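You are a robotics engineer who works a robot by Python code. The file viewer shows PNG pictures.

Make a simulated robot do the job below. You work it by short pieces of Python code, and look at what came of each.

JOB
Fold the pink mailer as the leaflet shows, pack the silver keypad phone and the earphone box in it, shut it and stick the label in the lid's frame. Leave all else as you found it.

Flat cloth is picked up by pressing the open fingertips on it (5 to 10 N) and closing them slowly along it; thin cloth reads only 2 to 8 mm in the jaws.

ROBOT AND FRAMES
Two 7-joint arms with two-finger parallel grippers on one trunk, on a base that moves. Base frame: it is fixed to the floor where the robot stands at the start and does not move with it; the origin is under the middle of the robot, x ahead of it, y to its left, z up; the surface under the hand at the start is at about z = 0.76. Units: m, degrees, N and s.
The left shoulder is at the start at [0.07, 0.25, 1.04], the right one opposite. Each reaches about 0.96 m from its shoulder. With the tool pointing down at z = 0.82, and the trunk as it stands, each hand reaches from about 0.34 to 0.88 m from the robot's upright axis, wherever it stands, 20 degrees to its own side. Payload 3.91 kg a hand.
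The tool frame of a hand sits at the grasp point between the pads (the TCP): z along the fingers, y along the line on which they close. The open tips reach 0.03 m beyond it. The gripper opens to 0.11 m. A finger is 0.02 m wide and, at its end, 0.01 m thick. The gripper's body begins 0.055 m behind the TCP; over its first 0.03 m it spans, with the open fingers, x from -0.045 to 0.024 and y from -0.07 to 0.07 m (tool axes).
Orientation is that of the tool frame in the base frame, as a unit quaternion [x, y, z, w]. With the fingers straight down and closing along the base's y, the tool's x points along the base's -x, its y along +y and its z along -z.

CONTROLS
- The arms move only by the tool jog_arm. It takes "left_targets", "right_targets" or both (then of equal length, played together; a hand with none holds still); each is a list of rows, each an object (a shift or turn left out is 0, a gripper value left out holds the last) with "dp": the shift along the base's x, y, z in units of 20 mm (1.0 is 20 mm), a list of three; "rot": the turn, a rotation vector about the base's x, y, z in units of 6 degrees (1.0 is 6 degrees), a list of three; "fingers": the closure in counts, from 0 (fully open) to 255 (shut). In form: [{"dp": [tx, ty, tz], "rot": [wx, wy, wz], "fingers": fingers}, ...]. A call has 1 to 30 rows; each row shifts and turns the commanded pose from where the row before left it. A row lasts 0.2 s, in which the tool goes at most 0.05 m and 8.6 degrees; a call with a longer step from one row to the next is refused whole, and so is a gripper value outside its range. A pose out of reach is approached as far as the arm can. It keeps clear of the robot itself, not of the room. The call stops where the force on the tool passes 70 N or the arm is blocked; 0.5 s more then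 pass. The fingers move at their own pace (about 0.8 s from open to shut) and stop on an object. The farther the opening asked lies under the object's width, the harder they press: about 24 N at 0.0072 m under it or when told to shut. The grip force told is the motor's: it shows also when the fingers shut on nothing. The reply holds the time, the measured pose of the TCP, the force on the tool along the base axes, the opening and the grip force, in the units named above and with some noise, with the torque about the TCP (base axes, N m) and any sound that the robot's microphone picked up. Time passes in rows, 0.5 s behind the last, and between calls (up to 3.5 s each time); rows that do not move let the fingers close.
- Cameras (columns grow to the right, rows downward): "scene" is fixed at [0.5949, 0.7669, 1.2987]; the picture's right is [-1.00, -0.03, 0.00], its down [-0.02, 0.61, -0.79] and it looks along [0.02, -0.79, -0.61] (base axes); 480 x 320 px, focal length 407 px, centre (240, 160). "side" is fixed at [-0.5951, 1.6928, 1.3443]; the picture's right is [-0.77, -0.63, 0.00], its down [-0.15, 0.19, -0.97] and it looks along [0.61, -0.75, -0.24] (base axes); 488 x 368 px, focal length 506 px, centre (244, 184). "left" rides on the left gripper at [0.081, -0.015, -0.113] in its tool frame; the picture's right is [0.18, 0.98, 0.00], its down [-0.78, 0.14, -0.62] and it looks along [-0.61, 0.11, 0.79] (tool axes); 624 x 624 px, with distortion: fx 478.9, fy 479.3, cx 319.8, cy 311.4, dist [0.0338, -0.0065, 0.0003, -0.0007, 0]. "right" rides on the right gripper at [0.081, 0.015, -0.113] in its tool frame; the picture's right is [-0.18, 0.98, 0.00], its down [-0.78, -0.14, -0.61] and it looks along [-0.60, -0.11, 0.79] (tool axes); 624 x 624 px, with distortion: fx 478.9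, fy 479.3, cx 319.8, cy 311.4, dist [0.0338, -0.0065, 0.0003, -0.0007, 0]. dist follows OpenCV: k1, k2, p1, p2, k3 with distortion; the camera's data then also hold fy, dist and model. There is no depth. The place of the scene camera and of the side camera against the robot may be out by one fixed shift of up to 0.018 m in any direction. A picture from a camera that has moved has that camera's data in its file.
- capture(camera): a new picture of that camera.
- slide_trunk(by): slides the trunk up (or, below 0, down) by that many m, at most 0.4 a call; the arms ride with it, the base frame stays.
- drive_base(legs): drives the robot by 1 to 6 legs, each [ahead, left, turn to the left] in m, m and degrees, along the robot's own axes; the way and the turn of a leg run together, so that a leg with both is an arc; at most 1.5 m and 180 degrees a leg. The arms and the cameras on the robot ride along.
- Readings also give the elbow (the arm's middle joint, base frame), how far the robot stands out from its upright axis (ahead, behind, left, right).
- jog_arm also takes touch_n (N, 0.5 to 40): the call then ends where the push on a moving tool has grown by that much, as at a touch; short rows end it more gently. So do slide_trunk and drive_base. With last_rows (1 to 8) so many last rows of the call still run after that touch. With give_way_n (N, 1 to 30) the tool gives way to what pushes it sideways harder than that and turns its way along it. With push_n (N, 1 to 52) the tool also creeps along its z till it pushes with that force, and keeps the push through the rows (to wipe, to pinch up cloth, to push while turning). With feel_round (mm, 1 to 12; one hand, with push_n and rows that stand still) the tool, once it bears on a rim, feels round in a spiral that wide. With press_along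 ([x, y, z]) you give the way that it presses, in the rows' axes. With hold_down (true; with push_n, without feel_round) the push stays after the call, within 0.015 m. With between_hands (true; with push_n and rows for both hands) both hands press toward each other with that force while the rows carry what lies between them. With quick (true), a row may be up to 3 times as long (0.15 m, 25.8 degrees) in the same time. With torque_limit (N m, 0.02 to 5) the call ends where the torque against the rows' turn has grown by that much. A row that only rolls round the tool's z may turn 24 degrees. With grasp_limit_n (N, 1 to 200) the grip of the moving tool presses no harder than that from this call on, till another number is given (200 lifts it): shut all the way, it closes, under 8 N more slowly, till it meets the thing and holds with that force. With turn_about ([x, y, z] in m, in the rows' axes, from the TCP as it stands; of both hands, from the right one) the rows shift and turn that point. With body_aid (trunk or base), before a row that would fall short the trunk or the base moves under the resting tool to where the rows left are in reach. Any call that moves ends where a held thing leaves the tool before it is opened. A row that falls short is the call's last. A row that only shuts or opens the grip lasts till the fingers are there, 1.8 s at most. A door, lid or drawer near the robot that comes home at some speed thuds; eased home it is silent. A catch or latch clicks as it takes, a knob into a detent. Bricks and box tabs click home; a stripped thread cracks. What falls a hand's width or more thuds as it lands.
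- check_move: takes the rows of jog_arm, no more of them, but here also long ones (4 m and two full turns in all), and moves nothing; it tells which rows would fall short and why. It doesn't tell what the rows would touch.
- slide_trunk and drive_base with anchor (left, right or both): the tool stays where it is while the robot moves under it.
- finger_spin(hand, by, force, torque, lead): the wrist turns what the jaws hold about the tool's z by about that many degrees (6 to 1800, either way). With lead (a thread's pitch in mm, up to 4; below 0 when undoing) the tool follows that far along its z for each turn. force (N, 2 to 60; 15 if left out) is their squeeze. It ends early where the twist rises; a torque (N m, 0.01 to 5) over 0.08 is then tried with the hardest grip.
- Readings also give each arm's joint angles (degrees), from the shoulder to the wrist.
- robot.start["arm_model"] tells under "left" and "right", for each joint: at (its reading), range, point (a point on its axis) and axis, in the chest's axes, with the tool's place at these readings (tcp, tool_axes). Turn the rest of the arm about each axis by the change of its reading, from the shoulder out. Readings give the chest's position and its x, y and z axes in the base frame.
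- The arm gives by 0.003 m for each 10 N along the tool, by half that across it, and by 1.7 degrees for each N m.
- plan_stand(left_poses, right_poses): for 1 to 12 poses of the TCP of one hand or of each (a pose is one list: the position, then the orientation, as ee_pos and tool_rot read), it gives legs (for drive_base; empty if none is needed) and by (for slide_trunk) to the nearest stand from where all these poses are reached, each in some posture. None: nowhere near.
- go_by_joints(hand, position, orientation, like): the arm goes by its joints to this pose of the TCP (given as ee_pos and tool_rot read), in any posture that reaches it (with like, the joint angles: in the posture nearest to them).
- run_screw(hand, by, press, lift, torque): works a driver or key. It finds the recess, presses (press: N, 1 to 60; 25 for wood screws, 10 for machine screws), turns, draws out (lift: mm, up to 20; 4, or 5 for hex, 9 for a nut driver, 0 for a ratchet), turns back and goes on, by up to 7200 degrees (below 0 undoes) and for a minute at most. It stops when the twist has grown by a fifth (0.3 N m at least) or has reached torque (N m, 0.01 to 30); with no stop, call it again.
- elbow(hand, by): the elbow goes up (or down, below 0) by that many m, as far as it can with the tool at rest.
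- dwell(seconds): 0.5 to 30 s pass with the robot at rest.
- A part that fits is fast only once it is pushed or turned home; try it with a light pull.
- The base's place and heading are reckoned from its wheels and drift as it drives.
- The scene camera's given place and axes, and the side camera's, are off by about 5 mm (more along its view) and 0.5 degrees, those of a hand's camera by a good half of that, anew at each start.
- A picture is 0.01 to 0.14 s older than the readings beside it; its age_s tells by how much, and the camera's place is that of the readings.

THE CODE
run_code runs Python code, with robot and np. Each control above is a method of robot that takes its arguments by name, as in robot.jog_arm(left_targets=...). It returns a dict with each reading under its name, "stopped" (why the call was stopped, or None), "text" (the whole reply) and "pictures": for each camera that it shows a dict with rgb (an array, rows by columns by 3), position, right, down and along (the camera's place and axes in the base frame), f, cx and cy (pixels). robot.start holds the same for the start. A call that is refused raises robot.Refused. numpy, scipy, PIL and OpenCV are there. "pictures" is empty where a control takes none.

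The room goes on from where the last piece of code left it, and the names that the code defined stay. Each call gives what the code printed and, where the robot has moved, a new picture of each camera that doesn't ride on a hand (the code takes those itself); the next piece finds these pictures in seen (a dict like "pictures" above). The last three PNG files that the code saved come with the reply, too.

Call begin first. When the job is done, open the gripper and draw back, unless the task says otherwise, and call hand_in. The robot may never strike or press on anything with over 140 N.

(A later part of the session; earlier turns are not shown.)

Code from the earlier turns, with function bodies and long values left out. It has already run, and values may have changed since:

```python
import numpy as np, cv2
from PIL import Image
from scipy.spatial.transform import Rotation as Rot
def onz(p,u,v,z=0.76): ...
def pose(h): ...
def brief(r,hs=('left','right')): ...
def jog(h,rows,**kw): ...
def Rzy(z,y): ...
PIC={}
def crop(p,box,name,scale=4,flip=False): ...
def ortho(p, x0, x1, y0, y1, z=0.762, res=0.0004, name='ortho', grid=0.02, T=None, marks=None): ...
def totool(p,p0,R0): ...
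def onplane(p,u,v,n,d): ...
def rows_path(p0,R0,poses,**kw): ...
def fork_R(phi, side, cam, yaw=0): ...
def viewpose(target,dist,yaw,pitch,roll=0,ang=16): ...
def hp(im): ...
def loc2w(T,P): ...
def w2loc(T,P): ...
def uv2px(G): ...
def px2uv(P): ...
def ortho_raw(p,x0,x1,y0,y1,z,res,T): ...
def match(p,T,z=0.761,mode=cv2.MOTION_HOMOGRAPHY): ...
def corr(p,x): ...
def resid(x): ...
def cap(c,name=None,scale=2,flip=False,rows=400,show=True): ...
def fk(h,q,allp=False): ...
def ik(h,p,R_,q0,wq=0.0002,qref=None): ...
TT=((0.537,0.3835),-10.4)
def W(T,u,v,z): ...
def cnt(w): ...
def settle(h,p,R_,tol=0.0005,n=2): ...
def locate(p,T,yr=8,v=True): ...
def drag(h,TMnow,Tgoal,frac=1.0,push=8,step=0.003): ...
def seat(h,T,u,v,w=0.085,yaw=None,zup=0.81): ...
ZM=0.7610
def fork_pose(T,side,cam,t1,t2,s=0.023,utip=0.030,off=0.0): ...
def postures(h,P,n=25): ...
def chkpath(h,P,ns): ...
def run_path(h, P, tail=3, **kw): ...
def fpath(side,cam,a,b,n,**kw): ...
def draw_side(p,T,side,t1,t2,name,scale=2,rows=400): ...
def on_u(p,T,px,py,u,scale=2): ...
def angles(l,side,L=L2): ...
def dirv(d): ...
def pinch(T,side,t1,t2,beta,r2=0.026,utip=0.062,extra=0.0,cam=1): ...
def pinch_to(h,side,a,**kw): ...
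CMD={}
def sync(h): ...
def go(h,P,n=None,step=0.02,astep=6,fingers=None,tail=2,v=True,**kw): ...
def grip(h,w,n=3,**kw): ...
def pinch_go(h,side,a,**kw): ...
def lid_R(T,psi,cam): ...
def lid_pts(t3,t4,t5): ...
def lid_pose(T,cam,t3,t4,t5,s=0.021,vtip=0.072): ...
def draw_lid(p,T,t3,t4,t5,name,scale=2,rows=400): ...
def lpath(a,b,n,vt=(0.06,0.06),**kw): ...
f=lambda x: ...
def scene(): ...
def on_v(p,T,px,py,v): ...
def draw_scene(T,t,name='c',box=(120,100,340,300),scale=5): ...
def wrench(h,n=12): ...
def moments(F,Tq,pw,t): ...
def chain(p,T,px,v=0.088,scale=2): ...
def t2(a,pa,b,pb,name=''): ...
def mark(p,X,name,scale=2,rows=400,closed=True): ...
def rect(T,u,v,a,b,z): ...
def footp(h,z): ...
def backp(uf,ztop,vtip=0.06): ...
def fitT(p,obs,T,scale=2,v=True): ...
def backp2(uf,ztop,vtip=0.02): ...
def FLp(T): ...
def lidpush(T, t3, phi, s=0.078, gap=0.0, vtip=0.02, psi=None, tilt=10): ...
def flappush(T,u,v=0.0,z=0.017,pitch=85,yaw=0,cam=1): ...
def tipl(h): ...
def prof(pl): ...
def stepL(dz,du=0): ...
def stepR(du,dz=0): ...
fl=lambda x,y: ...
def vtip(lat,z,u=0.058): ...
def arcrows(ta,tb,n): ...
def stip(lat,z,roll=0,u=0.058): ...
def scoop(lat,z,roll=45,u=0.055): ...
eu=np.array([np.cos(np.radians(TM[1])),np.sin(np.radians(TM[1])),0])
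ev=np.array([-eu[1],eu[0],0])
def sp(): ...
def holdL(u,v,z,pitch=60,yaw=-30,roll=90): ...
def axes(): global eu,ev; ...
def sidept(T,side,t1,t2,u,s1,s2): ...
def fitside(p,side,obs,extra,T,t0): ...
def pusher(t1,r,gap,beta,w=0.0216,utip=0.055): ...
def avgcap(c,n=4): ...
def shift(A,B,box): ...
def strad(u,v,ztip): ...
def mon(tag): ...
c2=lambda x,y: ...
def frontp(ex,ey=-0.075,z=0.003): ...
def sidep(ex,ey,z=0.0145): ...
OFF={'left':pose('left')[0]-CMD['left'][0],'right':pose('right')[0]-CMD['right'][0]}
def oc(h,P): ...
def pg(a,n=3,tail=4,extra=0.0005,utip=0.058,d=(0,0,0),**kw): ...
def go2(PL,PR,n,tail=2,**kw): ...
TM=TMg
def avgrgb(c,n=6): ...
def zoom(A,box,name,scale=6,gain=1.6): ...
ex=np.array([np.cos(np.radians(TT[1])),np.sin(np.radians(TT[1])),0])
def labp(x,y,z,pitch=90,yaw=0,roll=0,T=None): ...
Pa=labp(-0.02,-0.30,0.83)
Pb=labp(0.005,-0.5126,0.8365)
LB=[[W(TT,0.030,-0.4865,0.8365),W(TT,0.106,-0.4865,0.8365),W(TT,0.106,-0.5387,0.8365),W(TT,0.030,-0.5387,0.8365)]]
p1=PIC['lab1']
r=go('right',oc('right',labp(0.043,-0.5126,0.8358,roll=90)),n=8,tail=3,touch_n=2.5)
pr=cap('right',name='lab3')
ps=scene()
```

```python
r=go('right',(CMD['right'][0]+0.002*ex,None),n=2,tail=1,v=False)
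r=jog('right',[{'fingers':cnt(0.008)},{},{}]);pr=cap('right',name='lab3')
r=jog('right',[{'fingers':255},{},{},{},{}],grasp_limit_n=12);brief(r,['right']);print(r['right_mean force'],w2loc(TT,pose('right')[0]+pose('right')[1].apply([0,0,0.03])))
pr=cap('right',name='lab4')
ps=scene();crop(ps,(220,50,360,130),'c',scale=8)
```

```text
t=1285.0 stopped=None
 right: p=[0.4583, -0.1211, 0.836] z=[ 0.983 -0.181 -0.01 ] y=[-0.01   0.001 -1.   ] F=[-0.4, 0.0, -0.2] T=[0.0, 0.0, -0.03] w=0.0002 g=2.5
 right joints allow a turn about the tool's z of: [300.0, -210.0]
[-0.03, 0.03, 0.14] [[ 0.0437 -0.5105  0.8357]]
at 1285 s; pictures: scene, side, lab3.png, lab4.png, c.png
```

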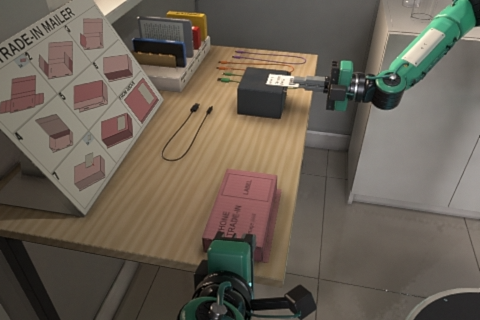

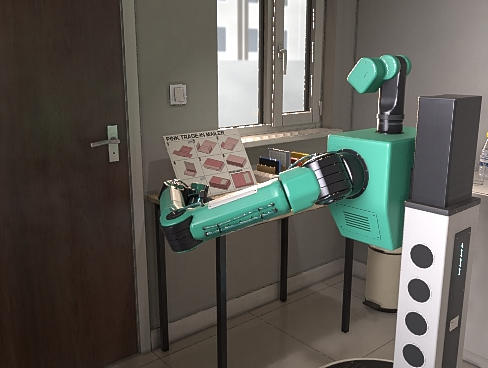

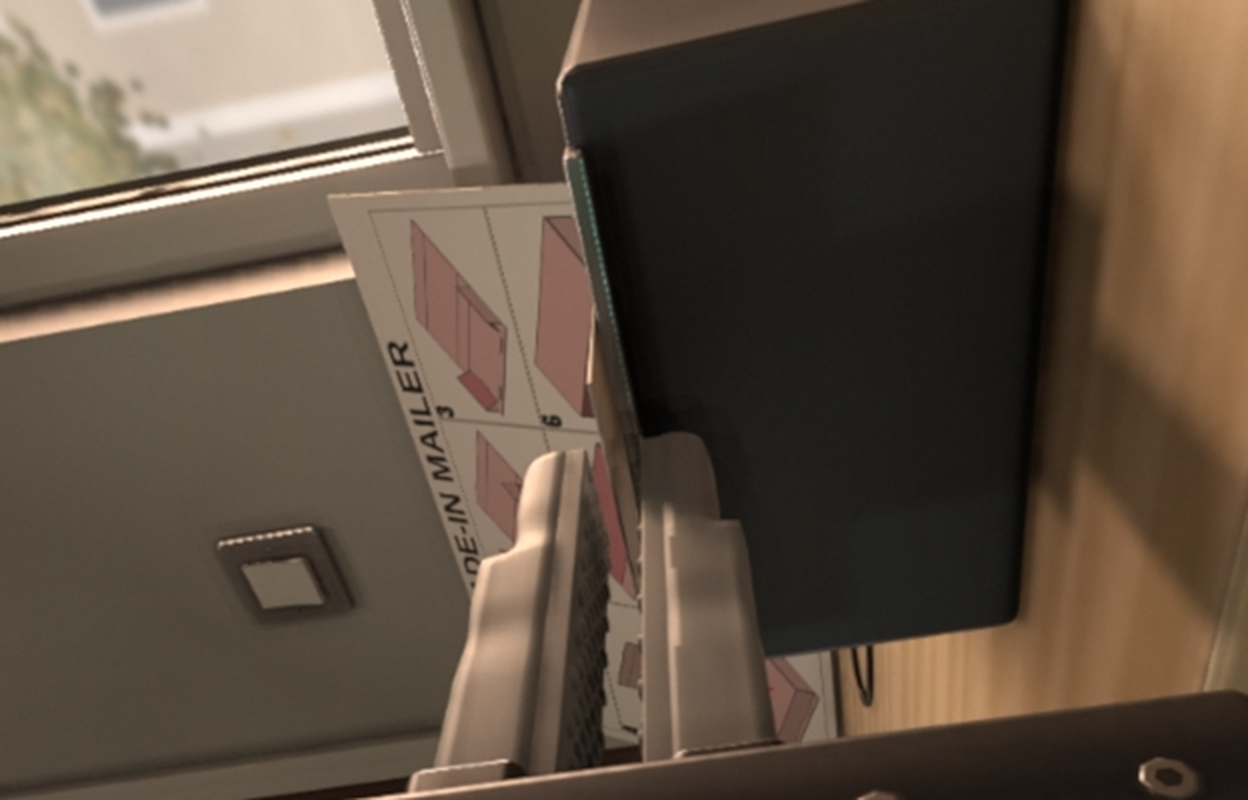

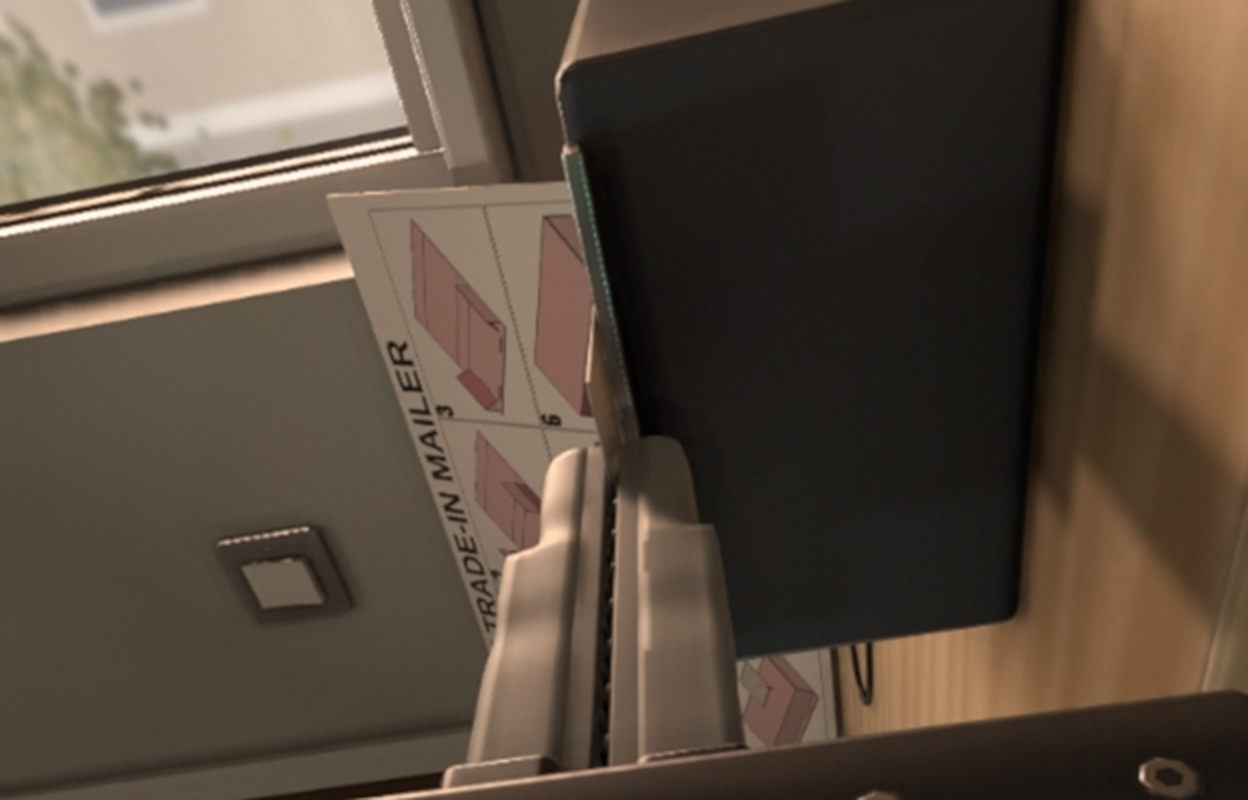

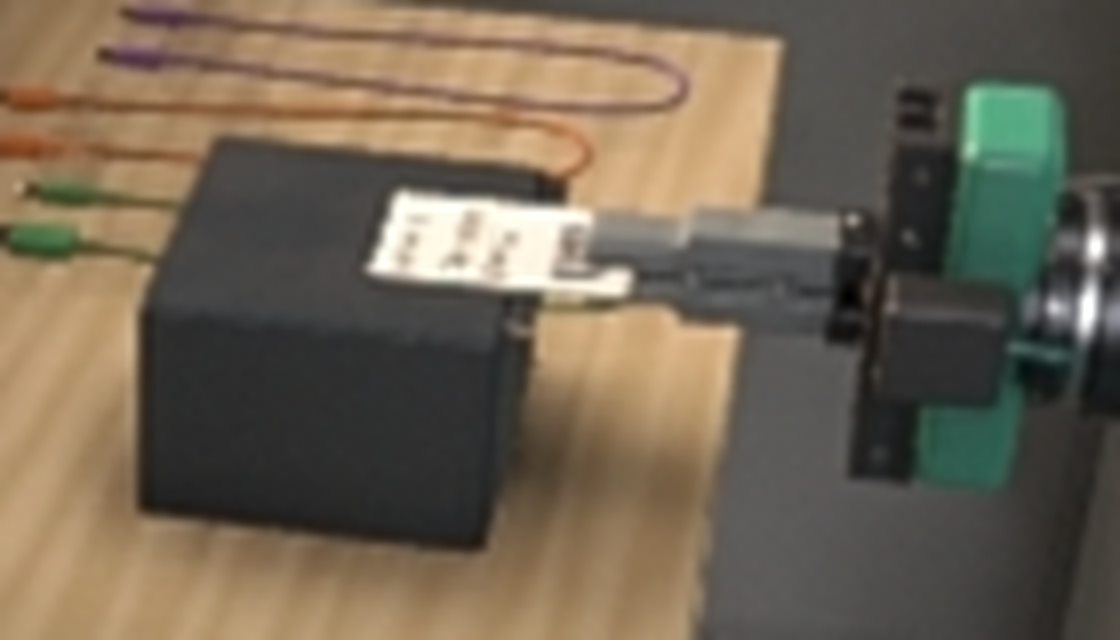

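```python
r=jog('right',[{'fingers':255},{},{},{}],grasp_limit_n=200);brief(r,['right'])
r=go('right',(CMD['right'][0]-0.004*ex+[0,0,0.003],None),n=6,tail=3,touch_n=8)
pr=cap('right',name='lab4')
ps=scene();crop(ps,(220,50,360,130),'c',scale=8)
```

```text
t=1285.9 stopped=None
 right: p=[0.4583, -0.1211, 0.836] z=[ 0.983 -0.181 -0.01 ] y=[-0.01   0.001 -1.   ] F=[0.2, -0.5, 0.2] T=[-0.03, 0.01, 0.0] w=0.0002 g=2.6
 right joints allow a turn about the tool's z of: [300.0, -210.0]
t=1287.9 stopped=None
 right: p=[0.4555, -0.1229, 0.8392] z=[ 0.983 -0.181 -0.01 ] y=[-0.01   0.001 -1.   ] F=[-0.3, 0.3, 0.2] T=[0.0, -0.02, 0.01] w=0.0002 g=2.8
 right joints allow a turn about the tool's z of: [300.0, -200.0]
  off by [ 0.  -1.9 -2.2] [ 0.1  0.6 -0. ] meanF [0.17, 0.22, -0.15]
at 1288 s; pictures: scene, side, lab4.png, c.png
```

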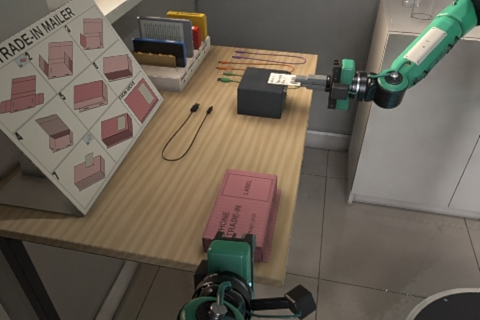

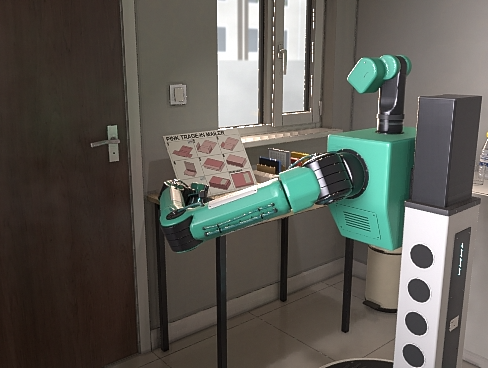

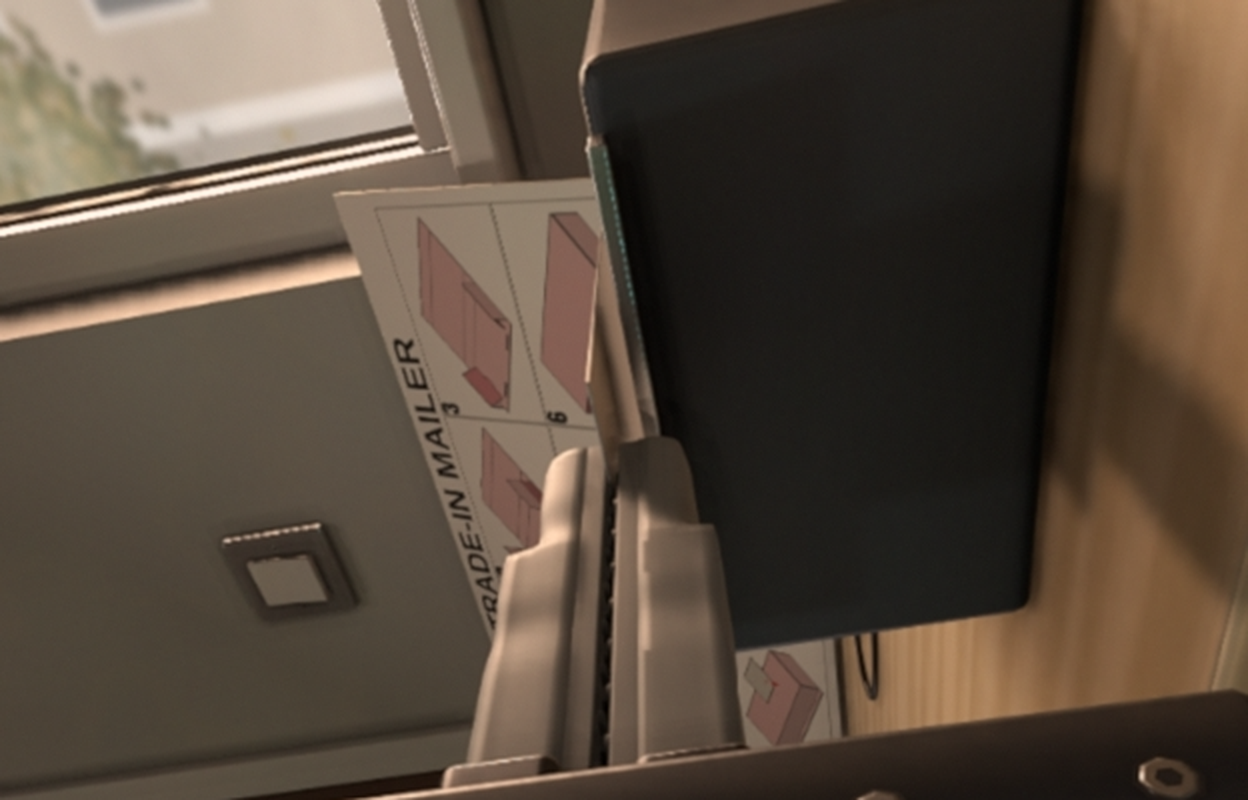

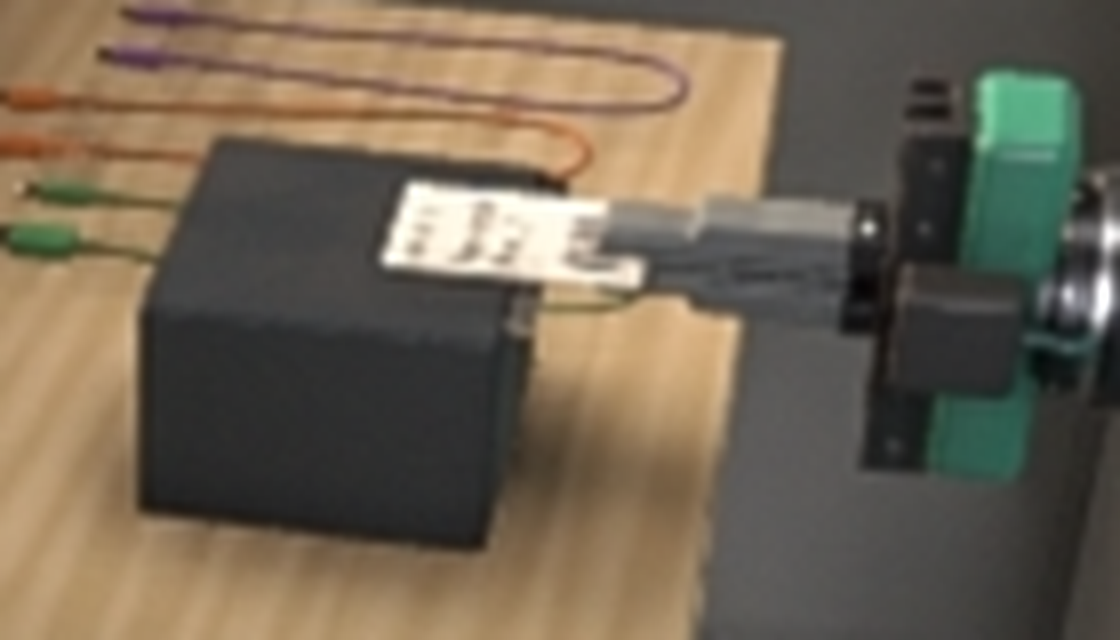

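```python
r=go('right',(CMD['right'][0]-0.002*ex+[0,0,0.02],None),n=8,tail=4)
pr=cap('right',name='lab5');G0=avgcap('right')
ps=scene();crop(ps,(220,50,360,130),'c',scale=8)
pl=cap('left')
```

```text
t=1290.4 stopped=None
 right: p=[0.4531, -0.1219, 0.858] z=[ 0.983 -0.181 -0.01 ] y=[-0.01   0.001 -1.   ] F=[-0.1, 0.2, -0.1] T=[-0.01, 0.02, -0.05] w=0.0002 g=2.9
 right joints allow a turn about the tool's z of: [160.0, -200.0]
  off by [-0.4 -1.2 -3.4] [ 0.1  0.6 -0. ] meanF [0.15, 0.06, 0.37]
at 1290 s; pictures: scene, side, lab5.png, c.png, left.png
```

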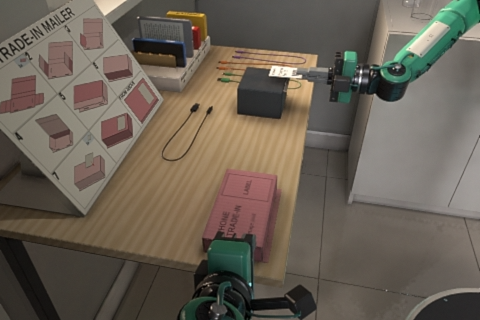

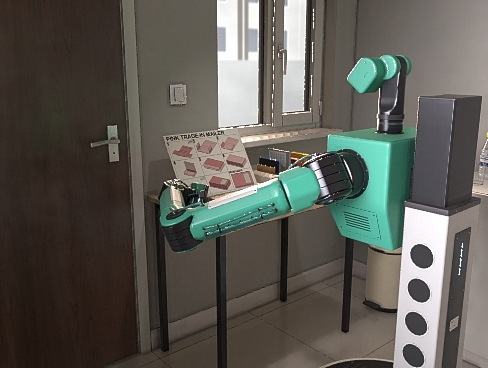

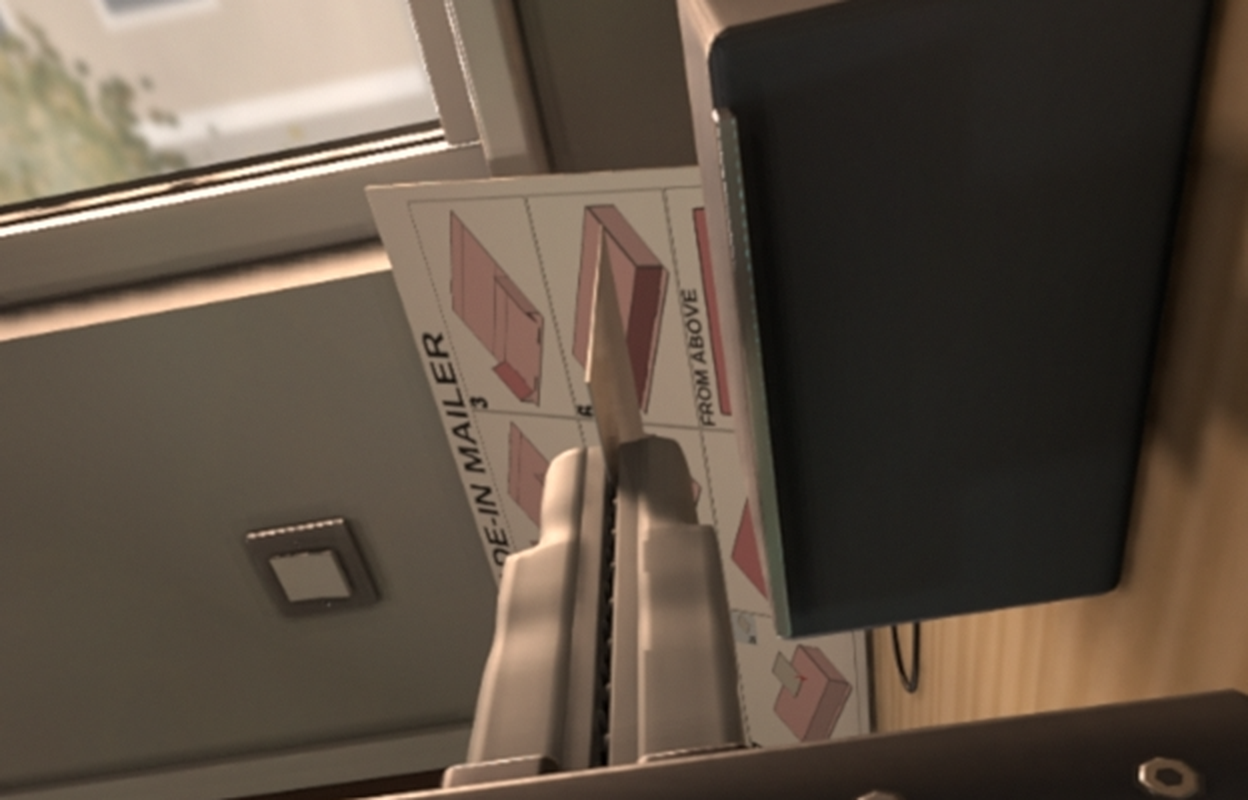

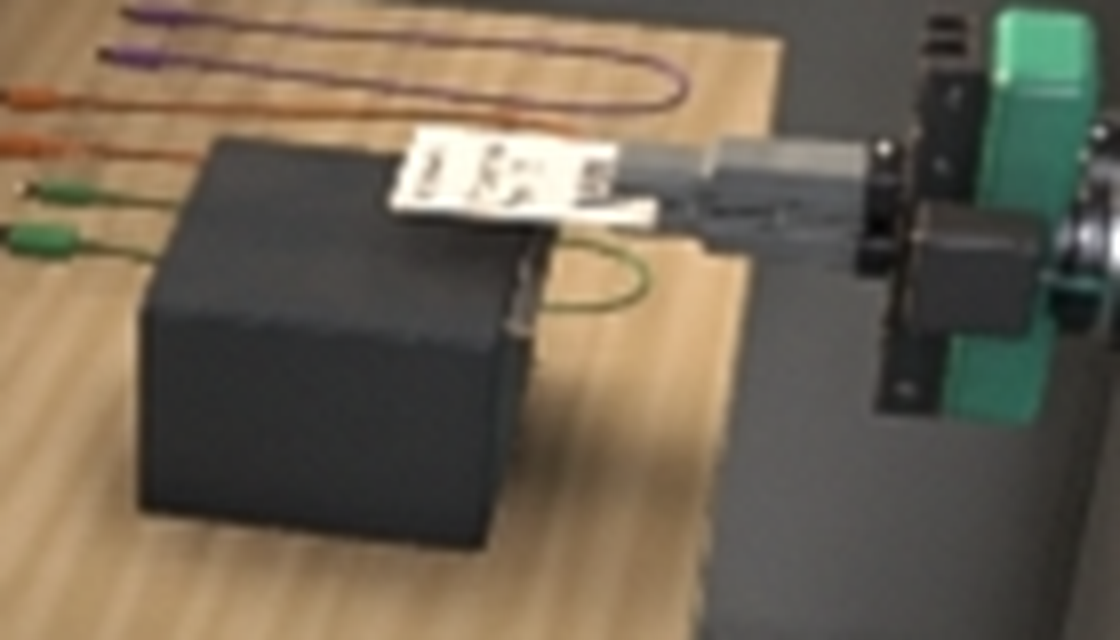

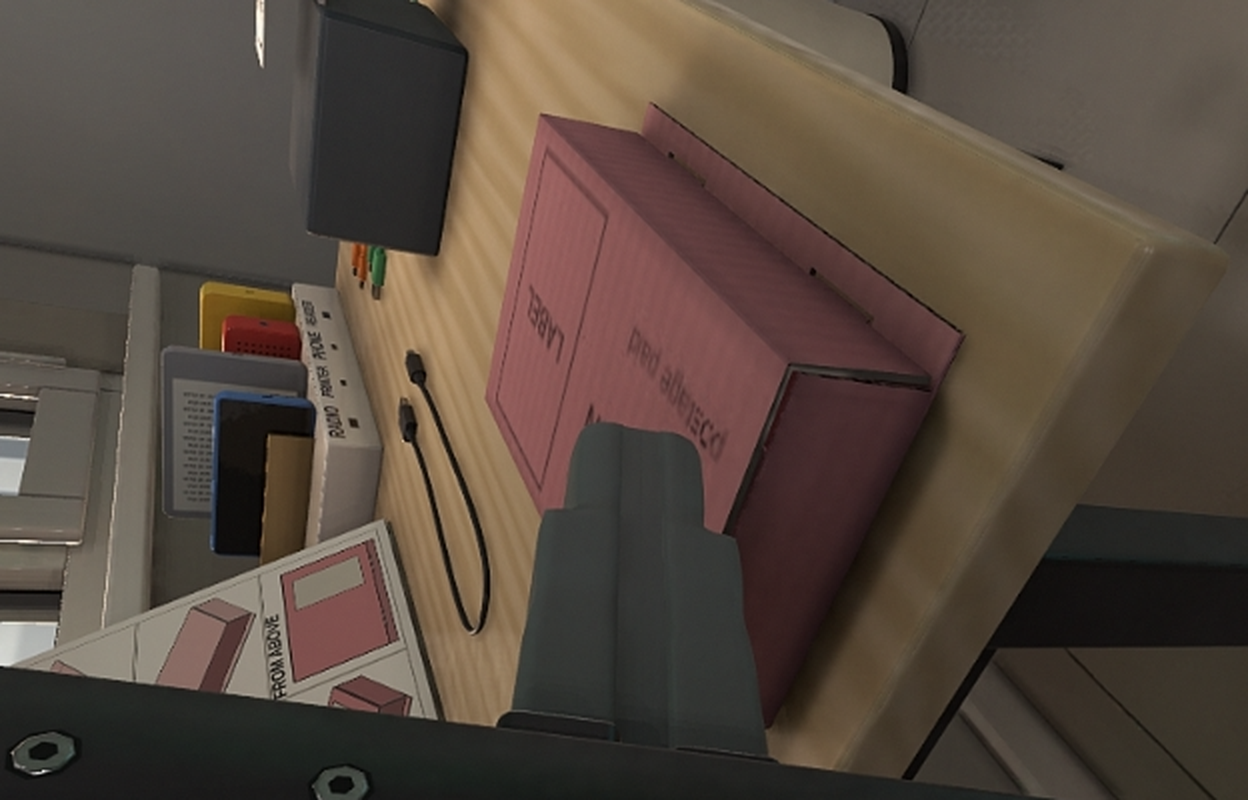

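```python
def pressp(u,v,z,dip=55,yaw=-90):
    return labp(u,v,ZM+z,pitch=90-dip,yaw=yaw,T=TM)
Pq=pressp(0.05,0.08,0.11,dip=40);Pv=pressp(0.065,0.005,0.075)
chkpath('left',[Pq,Pv,pressp(0.09,-0.05,0.04)],[14,5,3])
r=go('left',Pq,n=14,tail=0,v=False);r=go('left',Pv,n=6,tail=3);print(r['left_joint angles'],r['left_elbow'])
pl=cap('left',name='top1')
ortho(pl,-0.01,0.125,-0.11,0.02,z=ZM+0.0352,res=0.00015,name='ortho',grid=0.01,T=TM);
```

```text
22 every row is in reach
t=1296.4 stopped=None
 left: p=[0.61, 0.2719, 0.8596] z=[-0.096 -0.568 -0.817] y=[-0.985  0.174 -0.005] F=[-0.2, -0.7, 0.9] T=[0.0, 0.01, 0.03] w=0.0 g=18.8
 left joints allow a turn about the tool's z of: [120.0, -250.0]
  off by [ 4.  -2.8 -1. ] [-0.2 -0.3 -0. ] meanF [0.04, 0.2, -0.1]
[90.7, 30.0, -95.5, 80.4, -63.1, 59.3, -48.7] [0.4212, 0.6879, 1.0491]
at 1296 s; pictures: scene, side, top1.png, ortho.png
```

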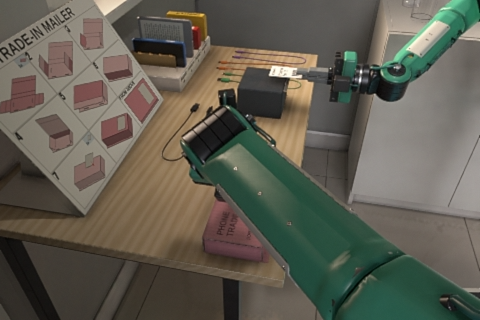

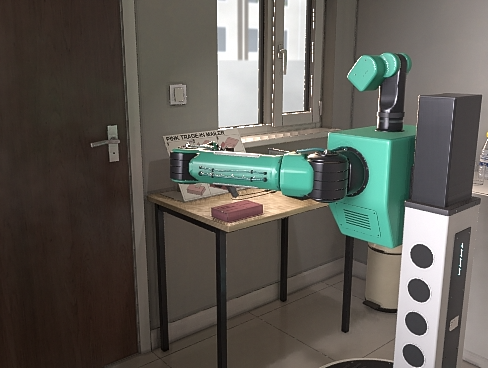

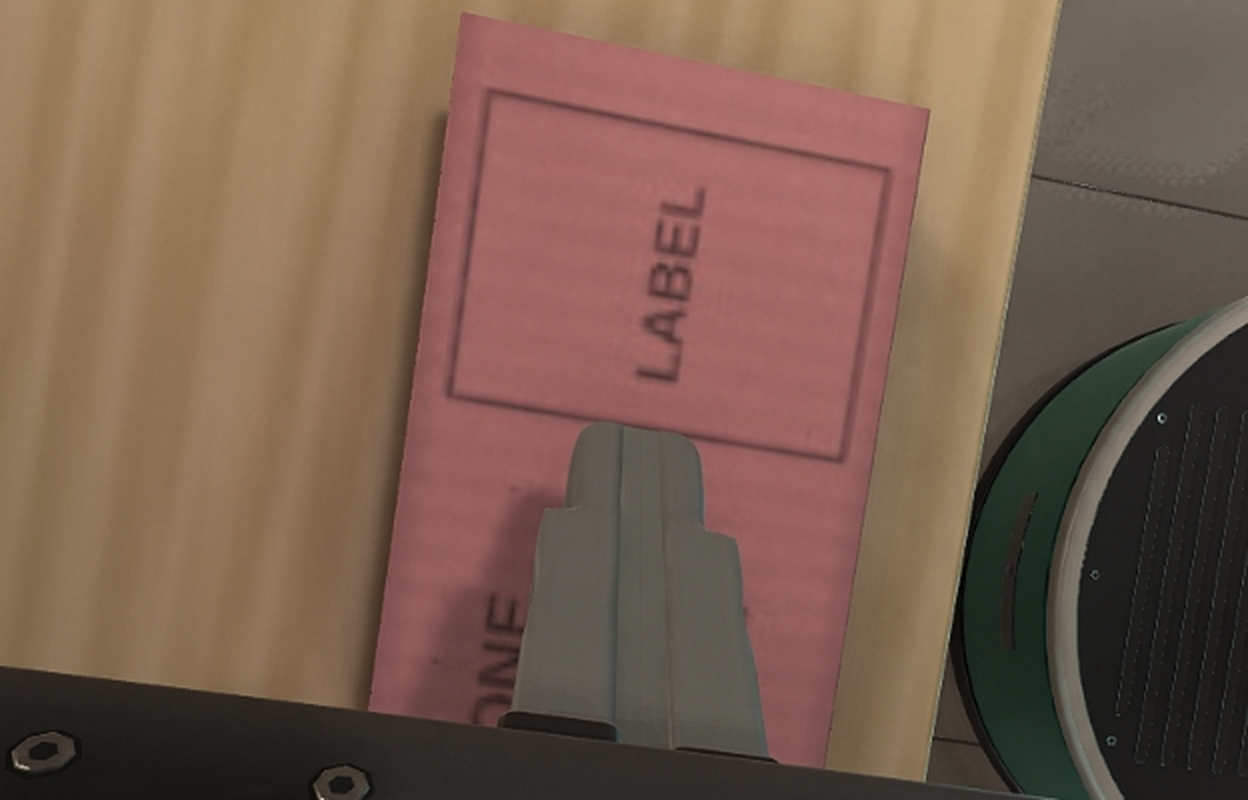

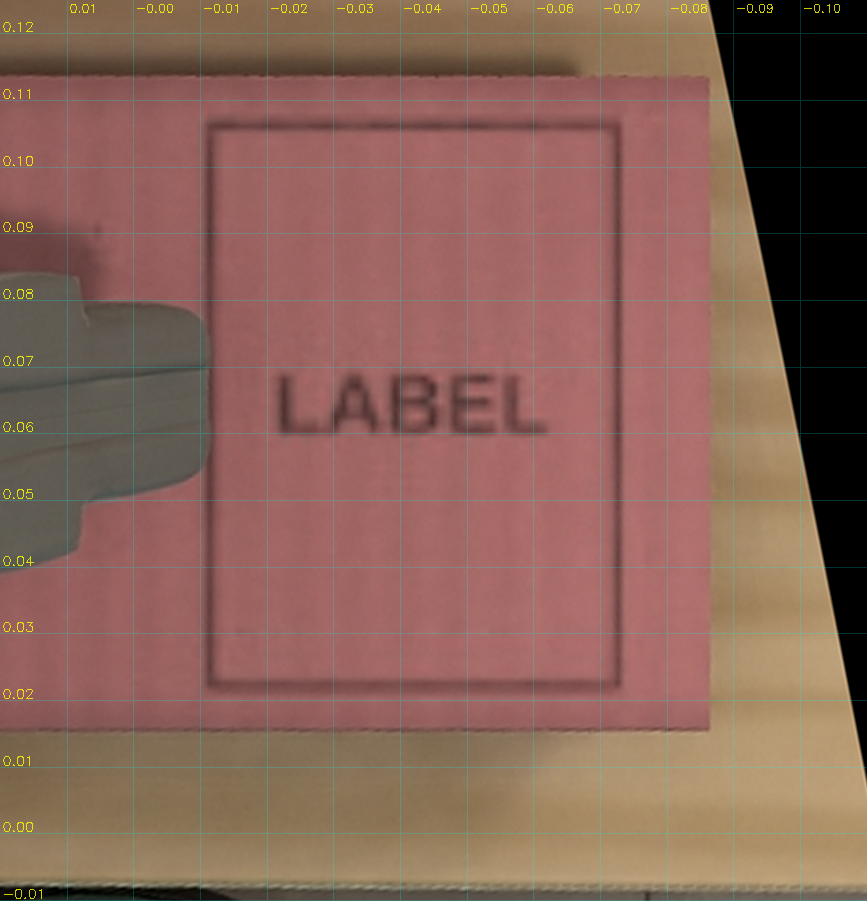

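```python
def lp(u,v,z,al=14,yaw=0): return labp(u,v,ZM+z,pitch=90-al,yaw=yaw,roll=90,T=TM)
Pw=lp(0.03,-0.2,0.09,al=8);Ph=lp(0.0416,-0.040,0.0635)
chkpath('right',[Pw,Ph],[12,10])
r=go('right',Pw,n=14,tail=0,v=False);r=go('right',Ph,n=14,tail=4)
print(tipl('right'),r['right_gripper_force'])
pr=cap('right',name='lab6');pl=cap('left',name='top2')
```

```text
22 every row is in reach
t=1303.9 stopped=None
 right: p=[0.542, 0.2202, 0.8288] z=[ 0.954 -0.17  -0.246] y=[-0.242  0.042 -0.969] F=[-0.3, -0.4, 0.0] T=[-0.01, 0.01, 0.0] w=0.0002 g=2.5
 right joints allow a turn about the tool's z of: [200.0, -230.0]
  off by [-1.5 -2.4 -3. ] [-0.   0.2 -0.1] meanF [0.23, 0.01, 0.09]
[ 0.0406 -0.0427  0.0604] 2.5
at 1304 s; pictures: scene, side, lab6.png, top2.png
```

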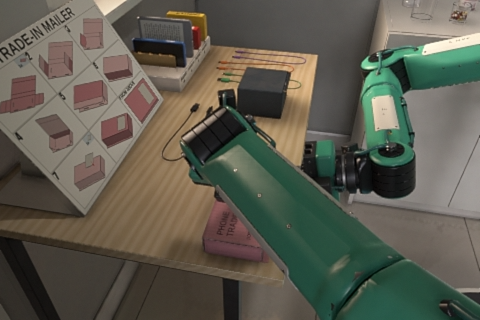

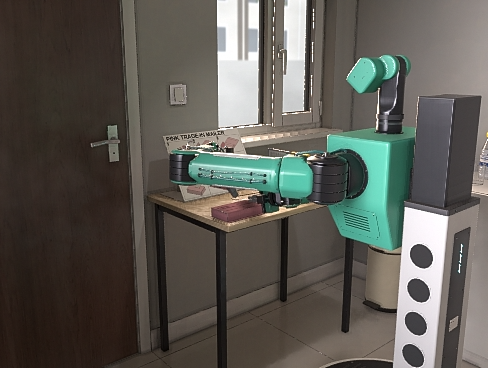

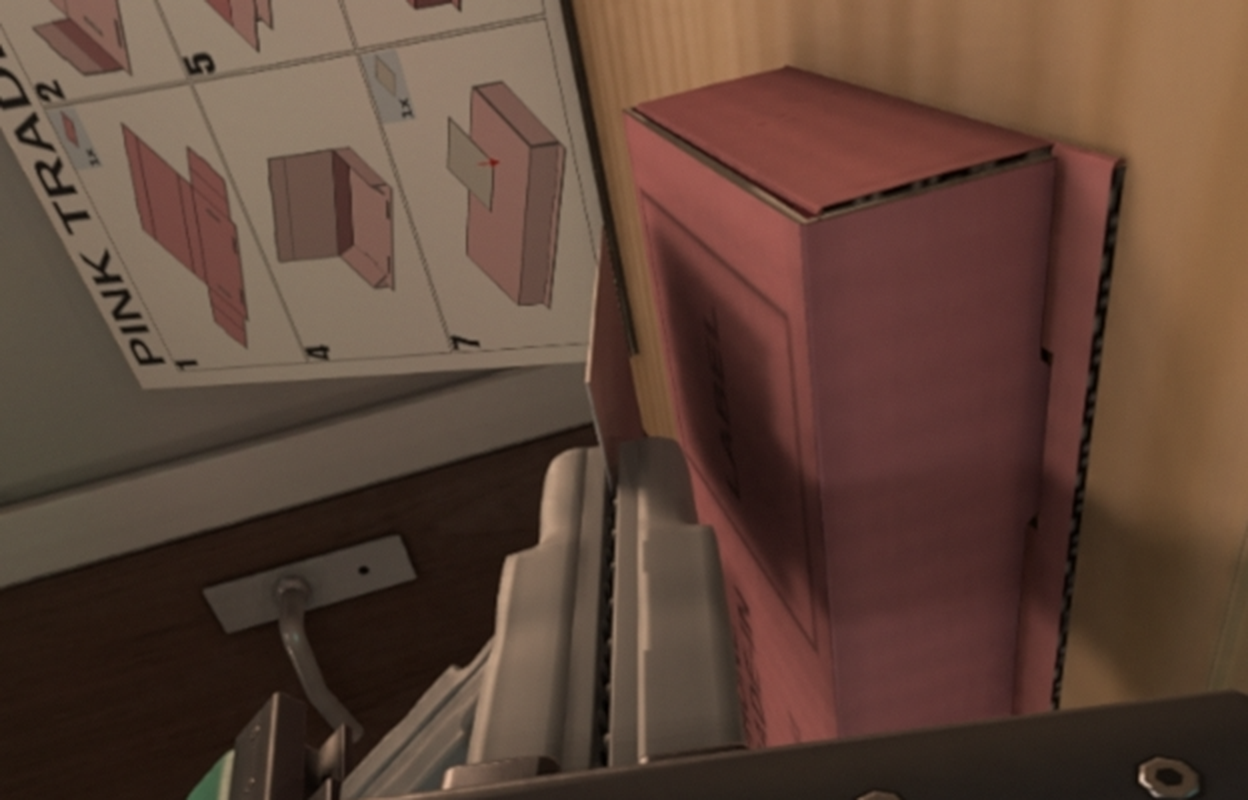

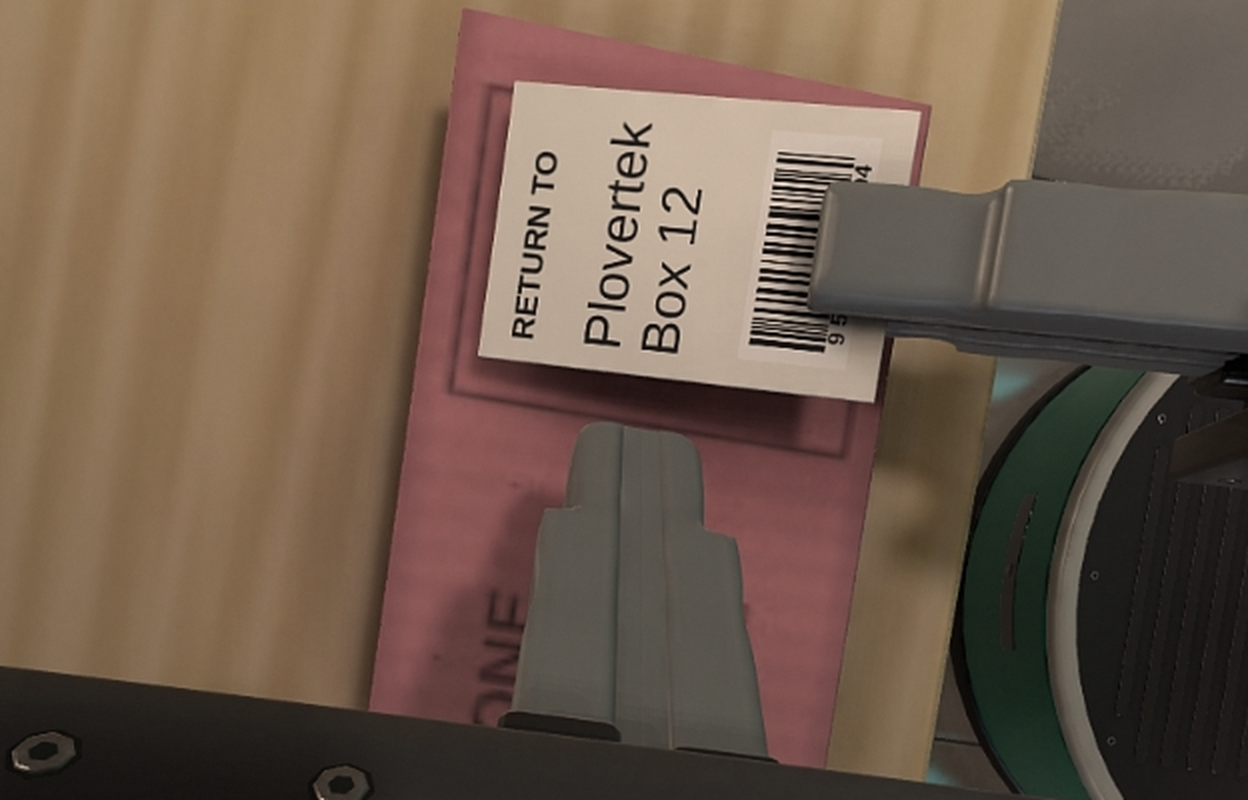

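```python
def lz(p,px,z): return w2loc(TM,onz(p,px[0]/2-.25,px[1]/2-.25,ZM+z))[0,:2]
F=np.array([lz(pl,q,0.0352) for q in [(490,86),(452,392),(844,456)]]);print('frame BR,BL,FL',F)
for dz in (-0.002,0,0.002):
    C=np.array([lz(pl,q,z+dz) for q,z in [((515,81),0.045),((478,356),0.045),((874,402),0.0637),((921,111),0.0637)]])
    print(dz,np.round(C,4).tolist(),'w',np.linalg.norm(C[0]-C[1]).round(4),np.linalg.norm(C[2]-C[3]).round(4),'len',(np.linalg.norm(C[1]-C[2])/np.cos(np.radians(14.2))).round(4),'yaw',np.degrees(np.arctan2(*(C[0]+C[1]-C[2]-C[3])[::-1])).round(2),np.degrees(np.arctan2(-(C[1]-C[0])[0],(C[1]-C[0])[1])).round(2))
print('frame yaw',np.degrees(np.arctan2(*(F[1]-F[2])[::-1])))
```

```text
frame BR,BL,FL [[ 0.1065 -0.0739]
 [ 0.1059 -0.0129]
 [ 0.0224 -0.0133]]
-0.002 [[0.101, -0.0722], [0.1009, -0.0194], [0.0261, -0.0196], [0.0263, -0.0724]] w 0.0528 0.0527 len 0.0772 yaw 0.17 0.07
0 [[0.1008, -0.0713], [0.1007, -0.019], [0.0267, -0.0192], [0.0269, -0.0713]] w 0.0523 0.0521 len 0.0763 yaw 0.11 0.07
0.002 [[0.1006, -0.0703], [0.1005, -0.0186], [0.0274, -0.0187], [0.0275, -0.0703]] w 0.0517 0.0515 len 0.0755 yaw 0.06 0.07
frame yaw 0.2753912062576452
at 1304 s; pictures: none, as the robot has not moved
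```

```python
r=go('right',(CMD['right'][0]+0.0017*eu+0.0017*ev+[0,0,-0.007],None),n=6,tail=4,v=False)
print(tipl('right'),r['right_gripper_force'],r['right_mean force'])
pr=cap('right',name='lab6');pl=cap('left',name='top2')
```

```text
[ 0.0422 -0.0415  0.0531] 2.1 [-0.06, -0.13, -0.26]
at 1306 s; pictures: scene, side, lab6.png, top2.png
```

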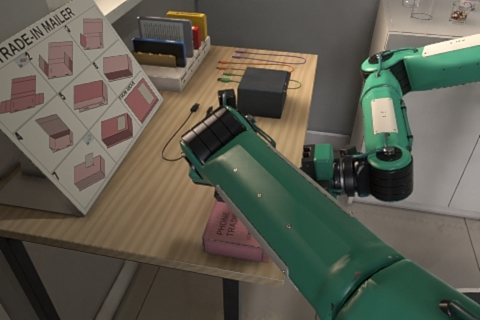

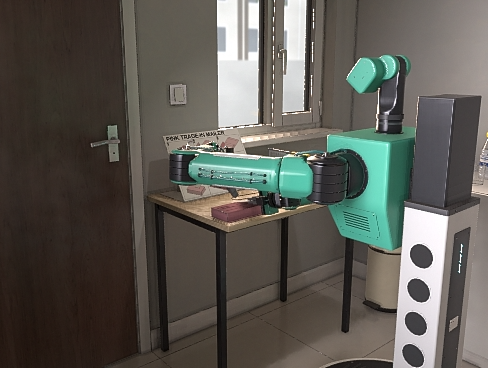

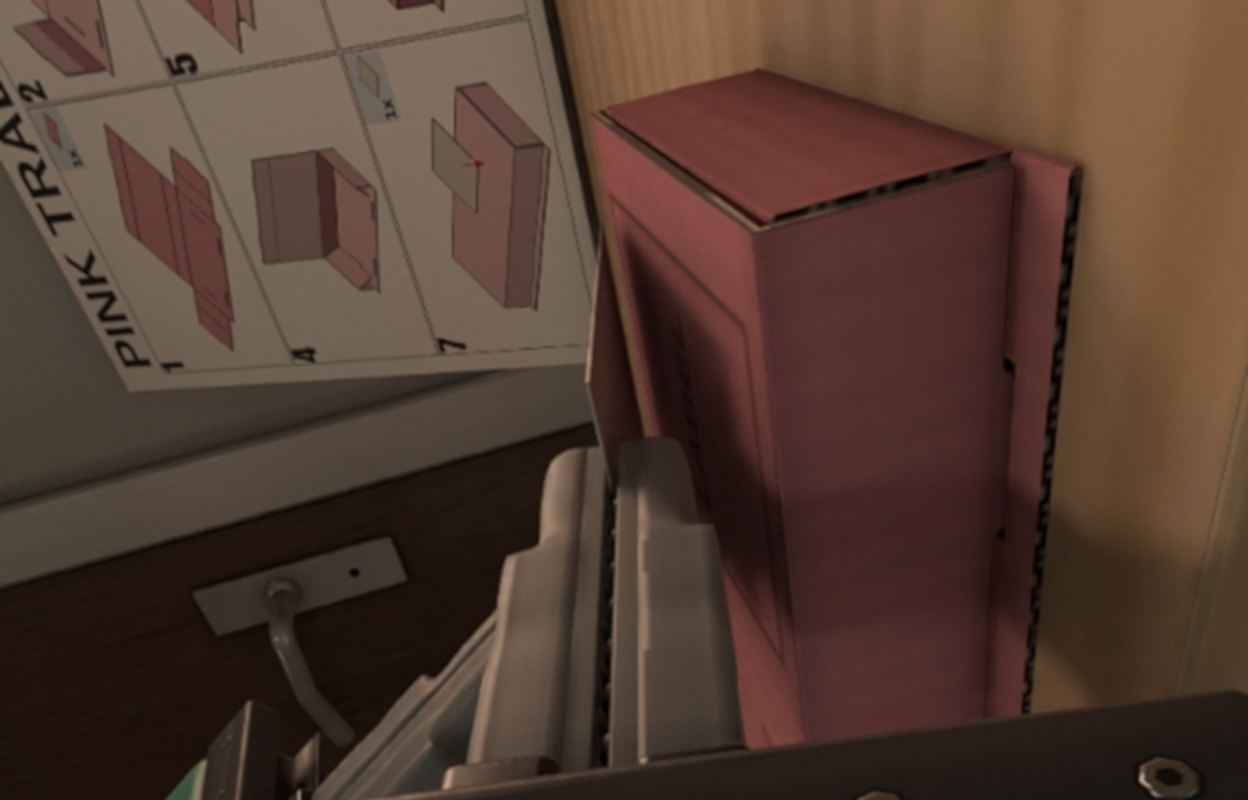

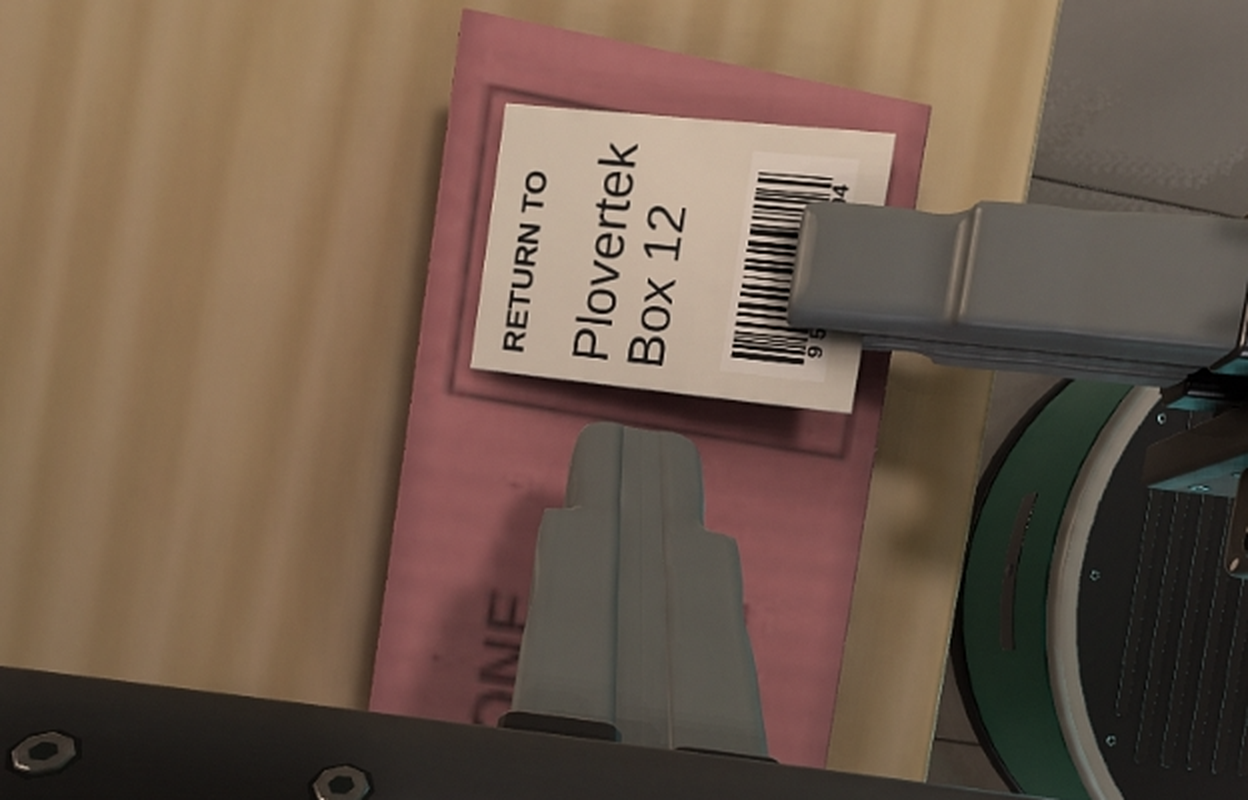

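```python
r=go('right',(CMD['right'][0]+0.0003*ev+[0,0,-0.003],None),n=4,tail=4,v=False)
print(tipl('right'),r['right_gripper_force'],r['right_mean force'])
pr=cap('right',name='lab6',show=False);pl=cap('left',name='top2');zoom(avgrgb('right',3),(260,60,420,300),'zr',4,gain=2)
```

```text
[ 0.0431 -0.04    0.0511] 2.7 [-0.08, -0.01, 0.13]
at 1308 s; pictures: scene, side, top2.png, zr.png
```

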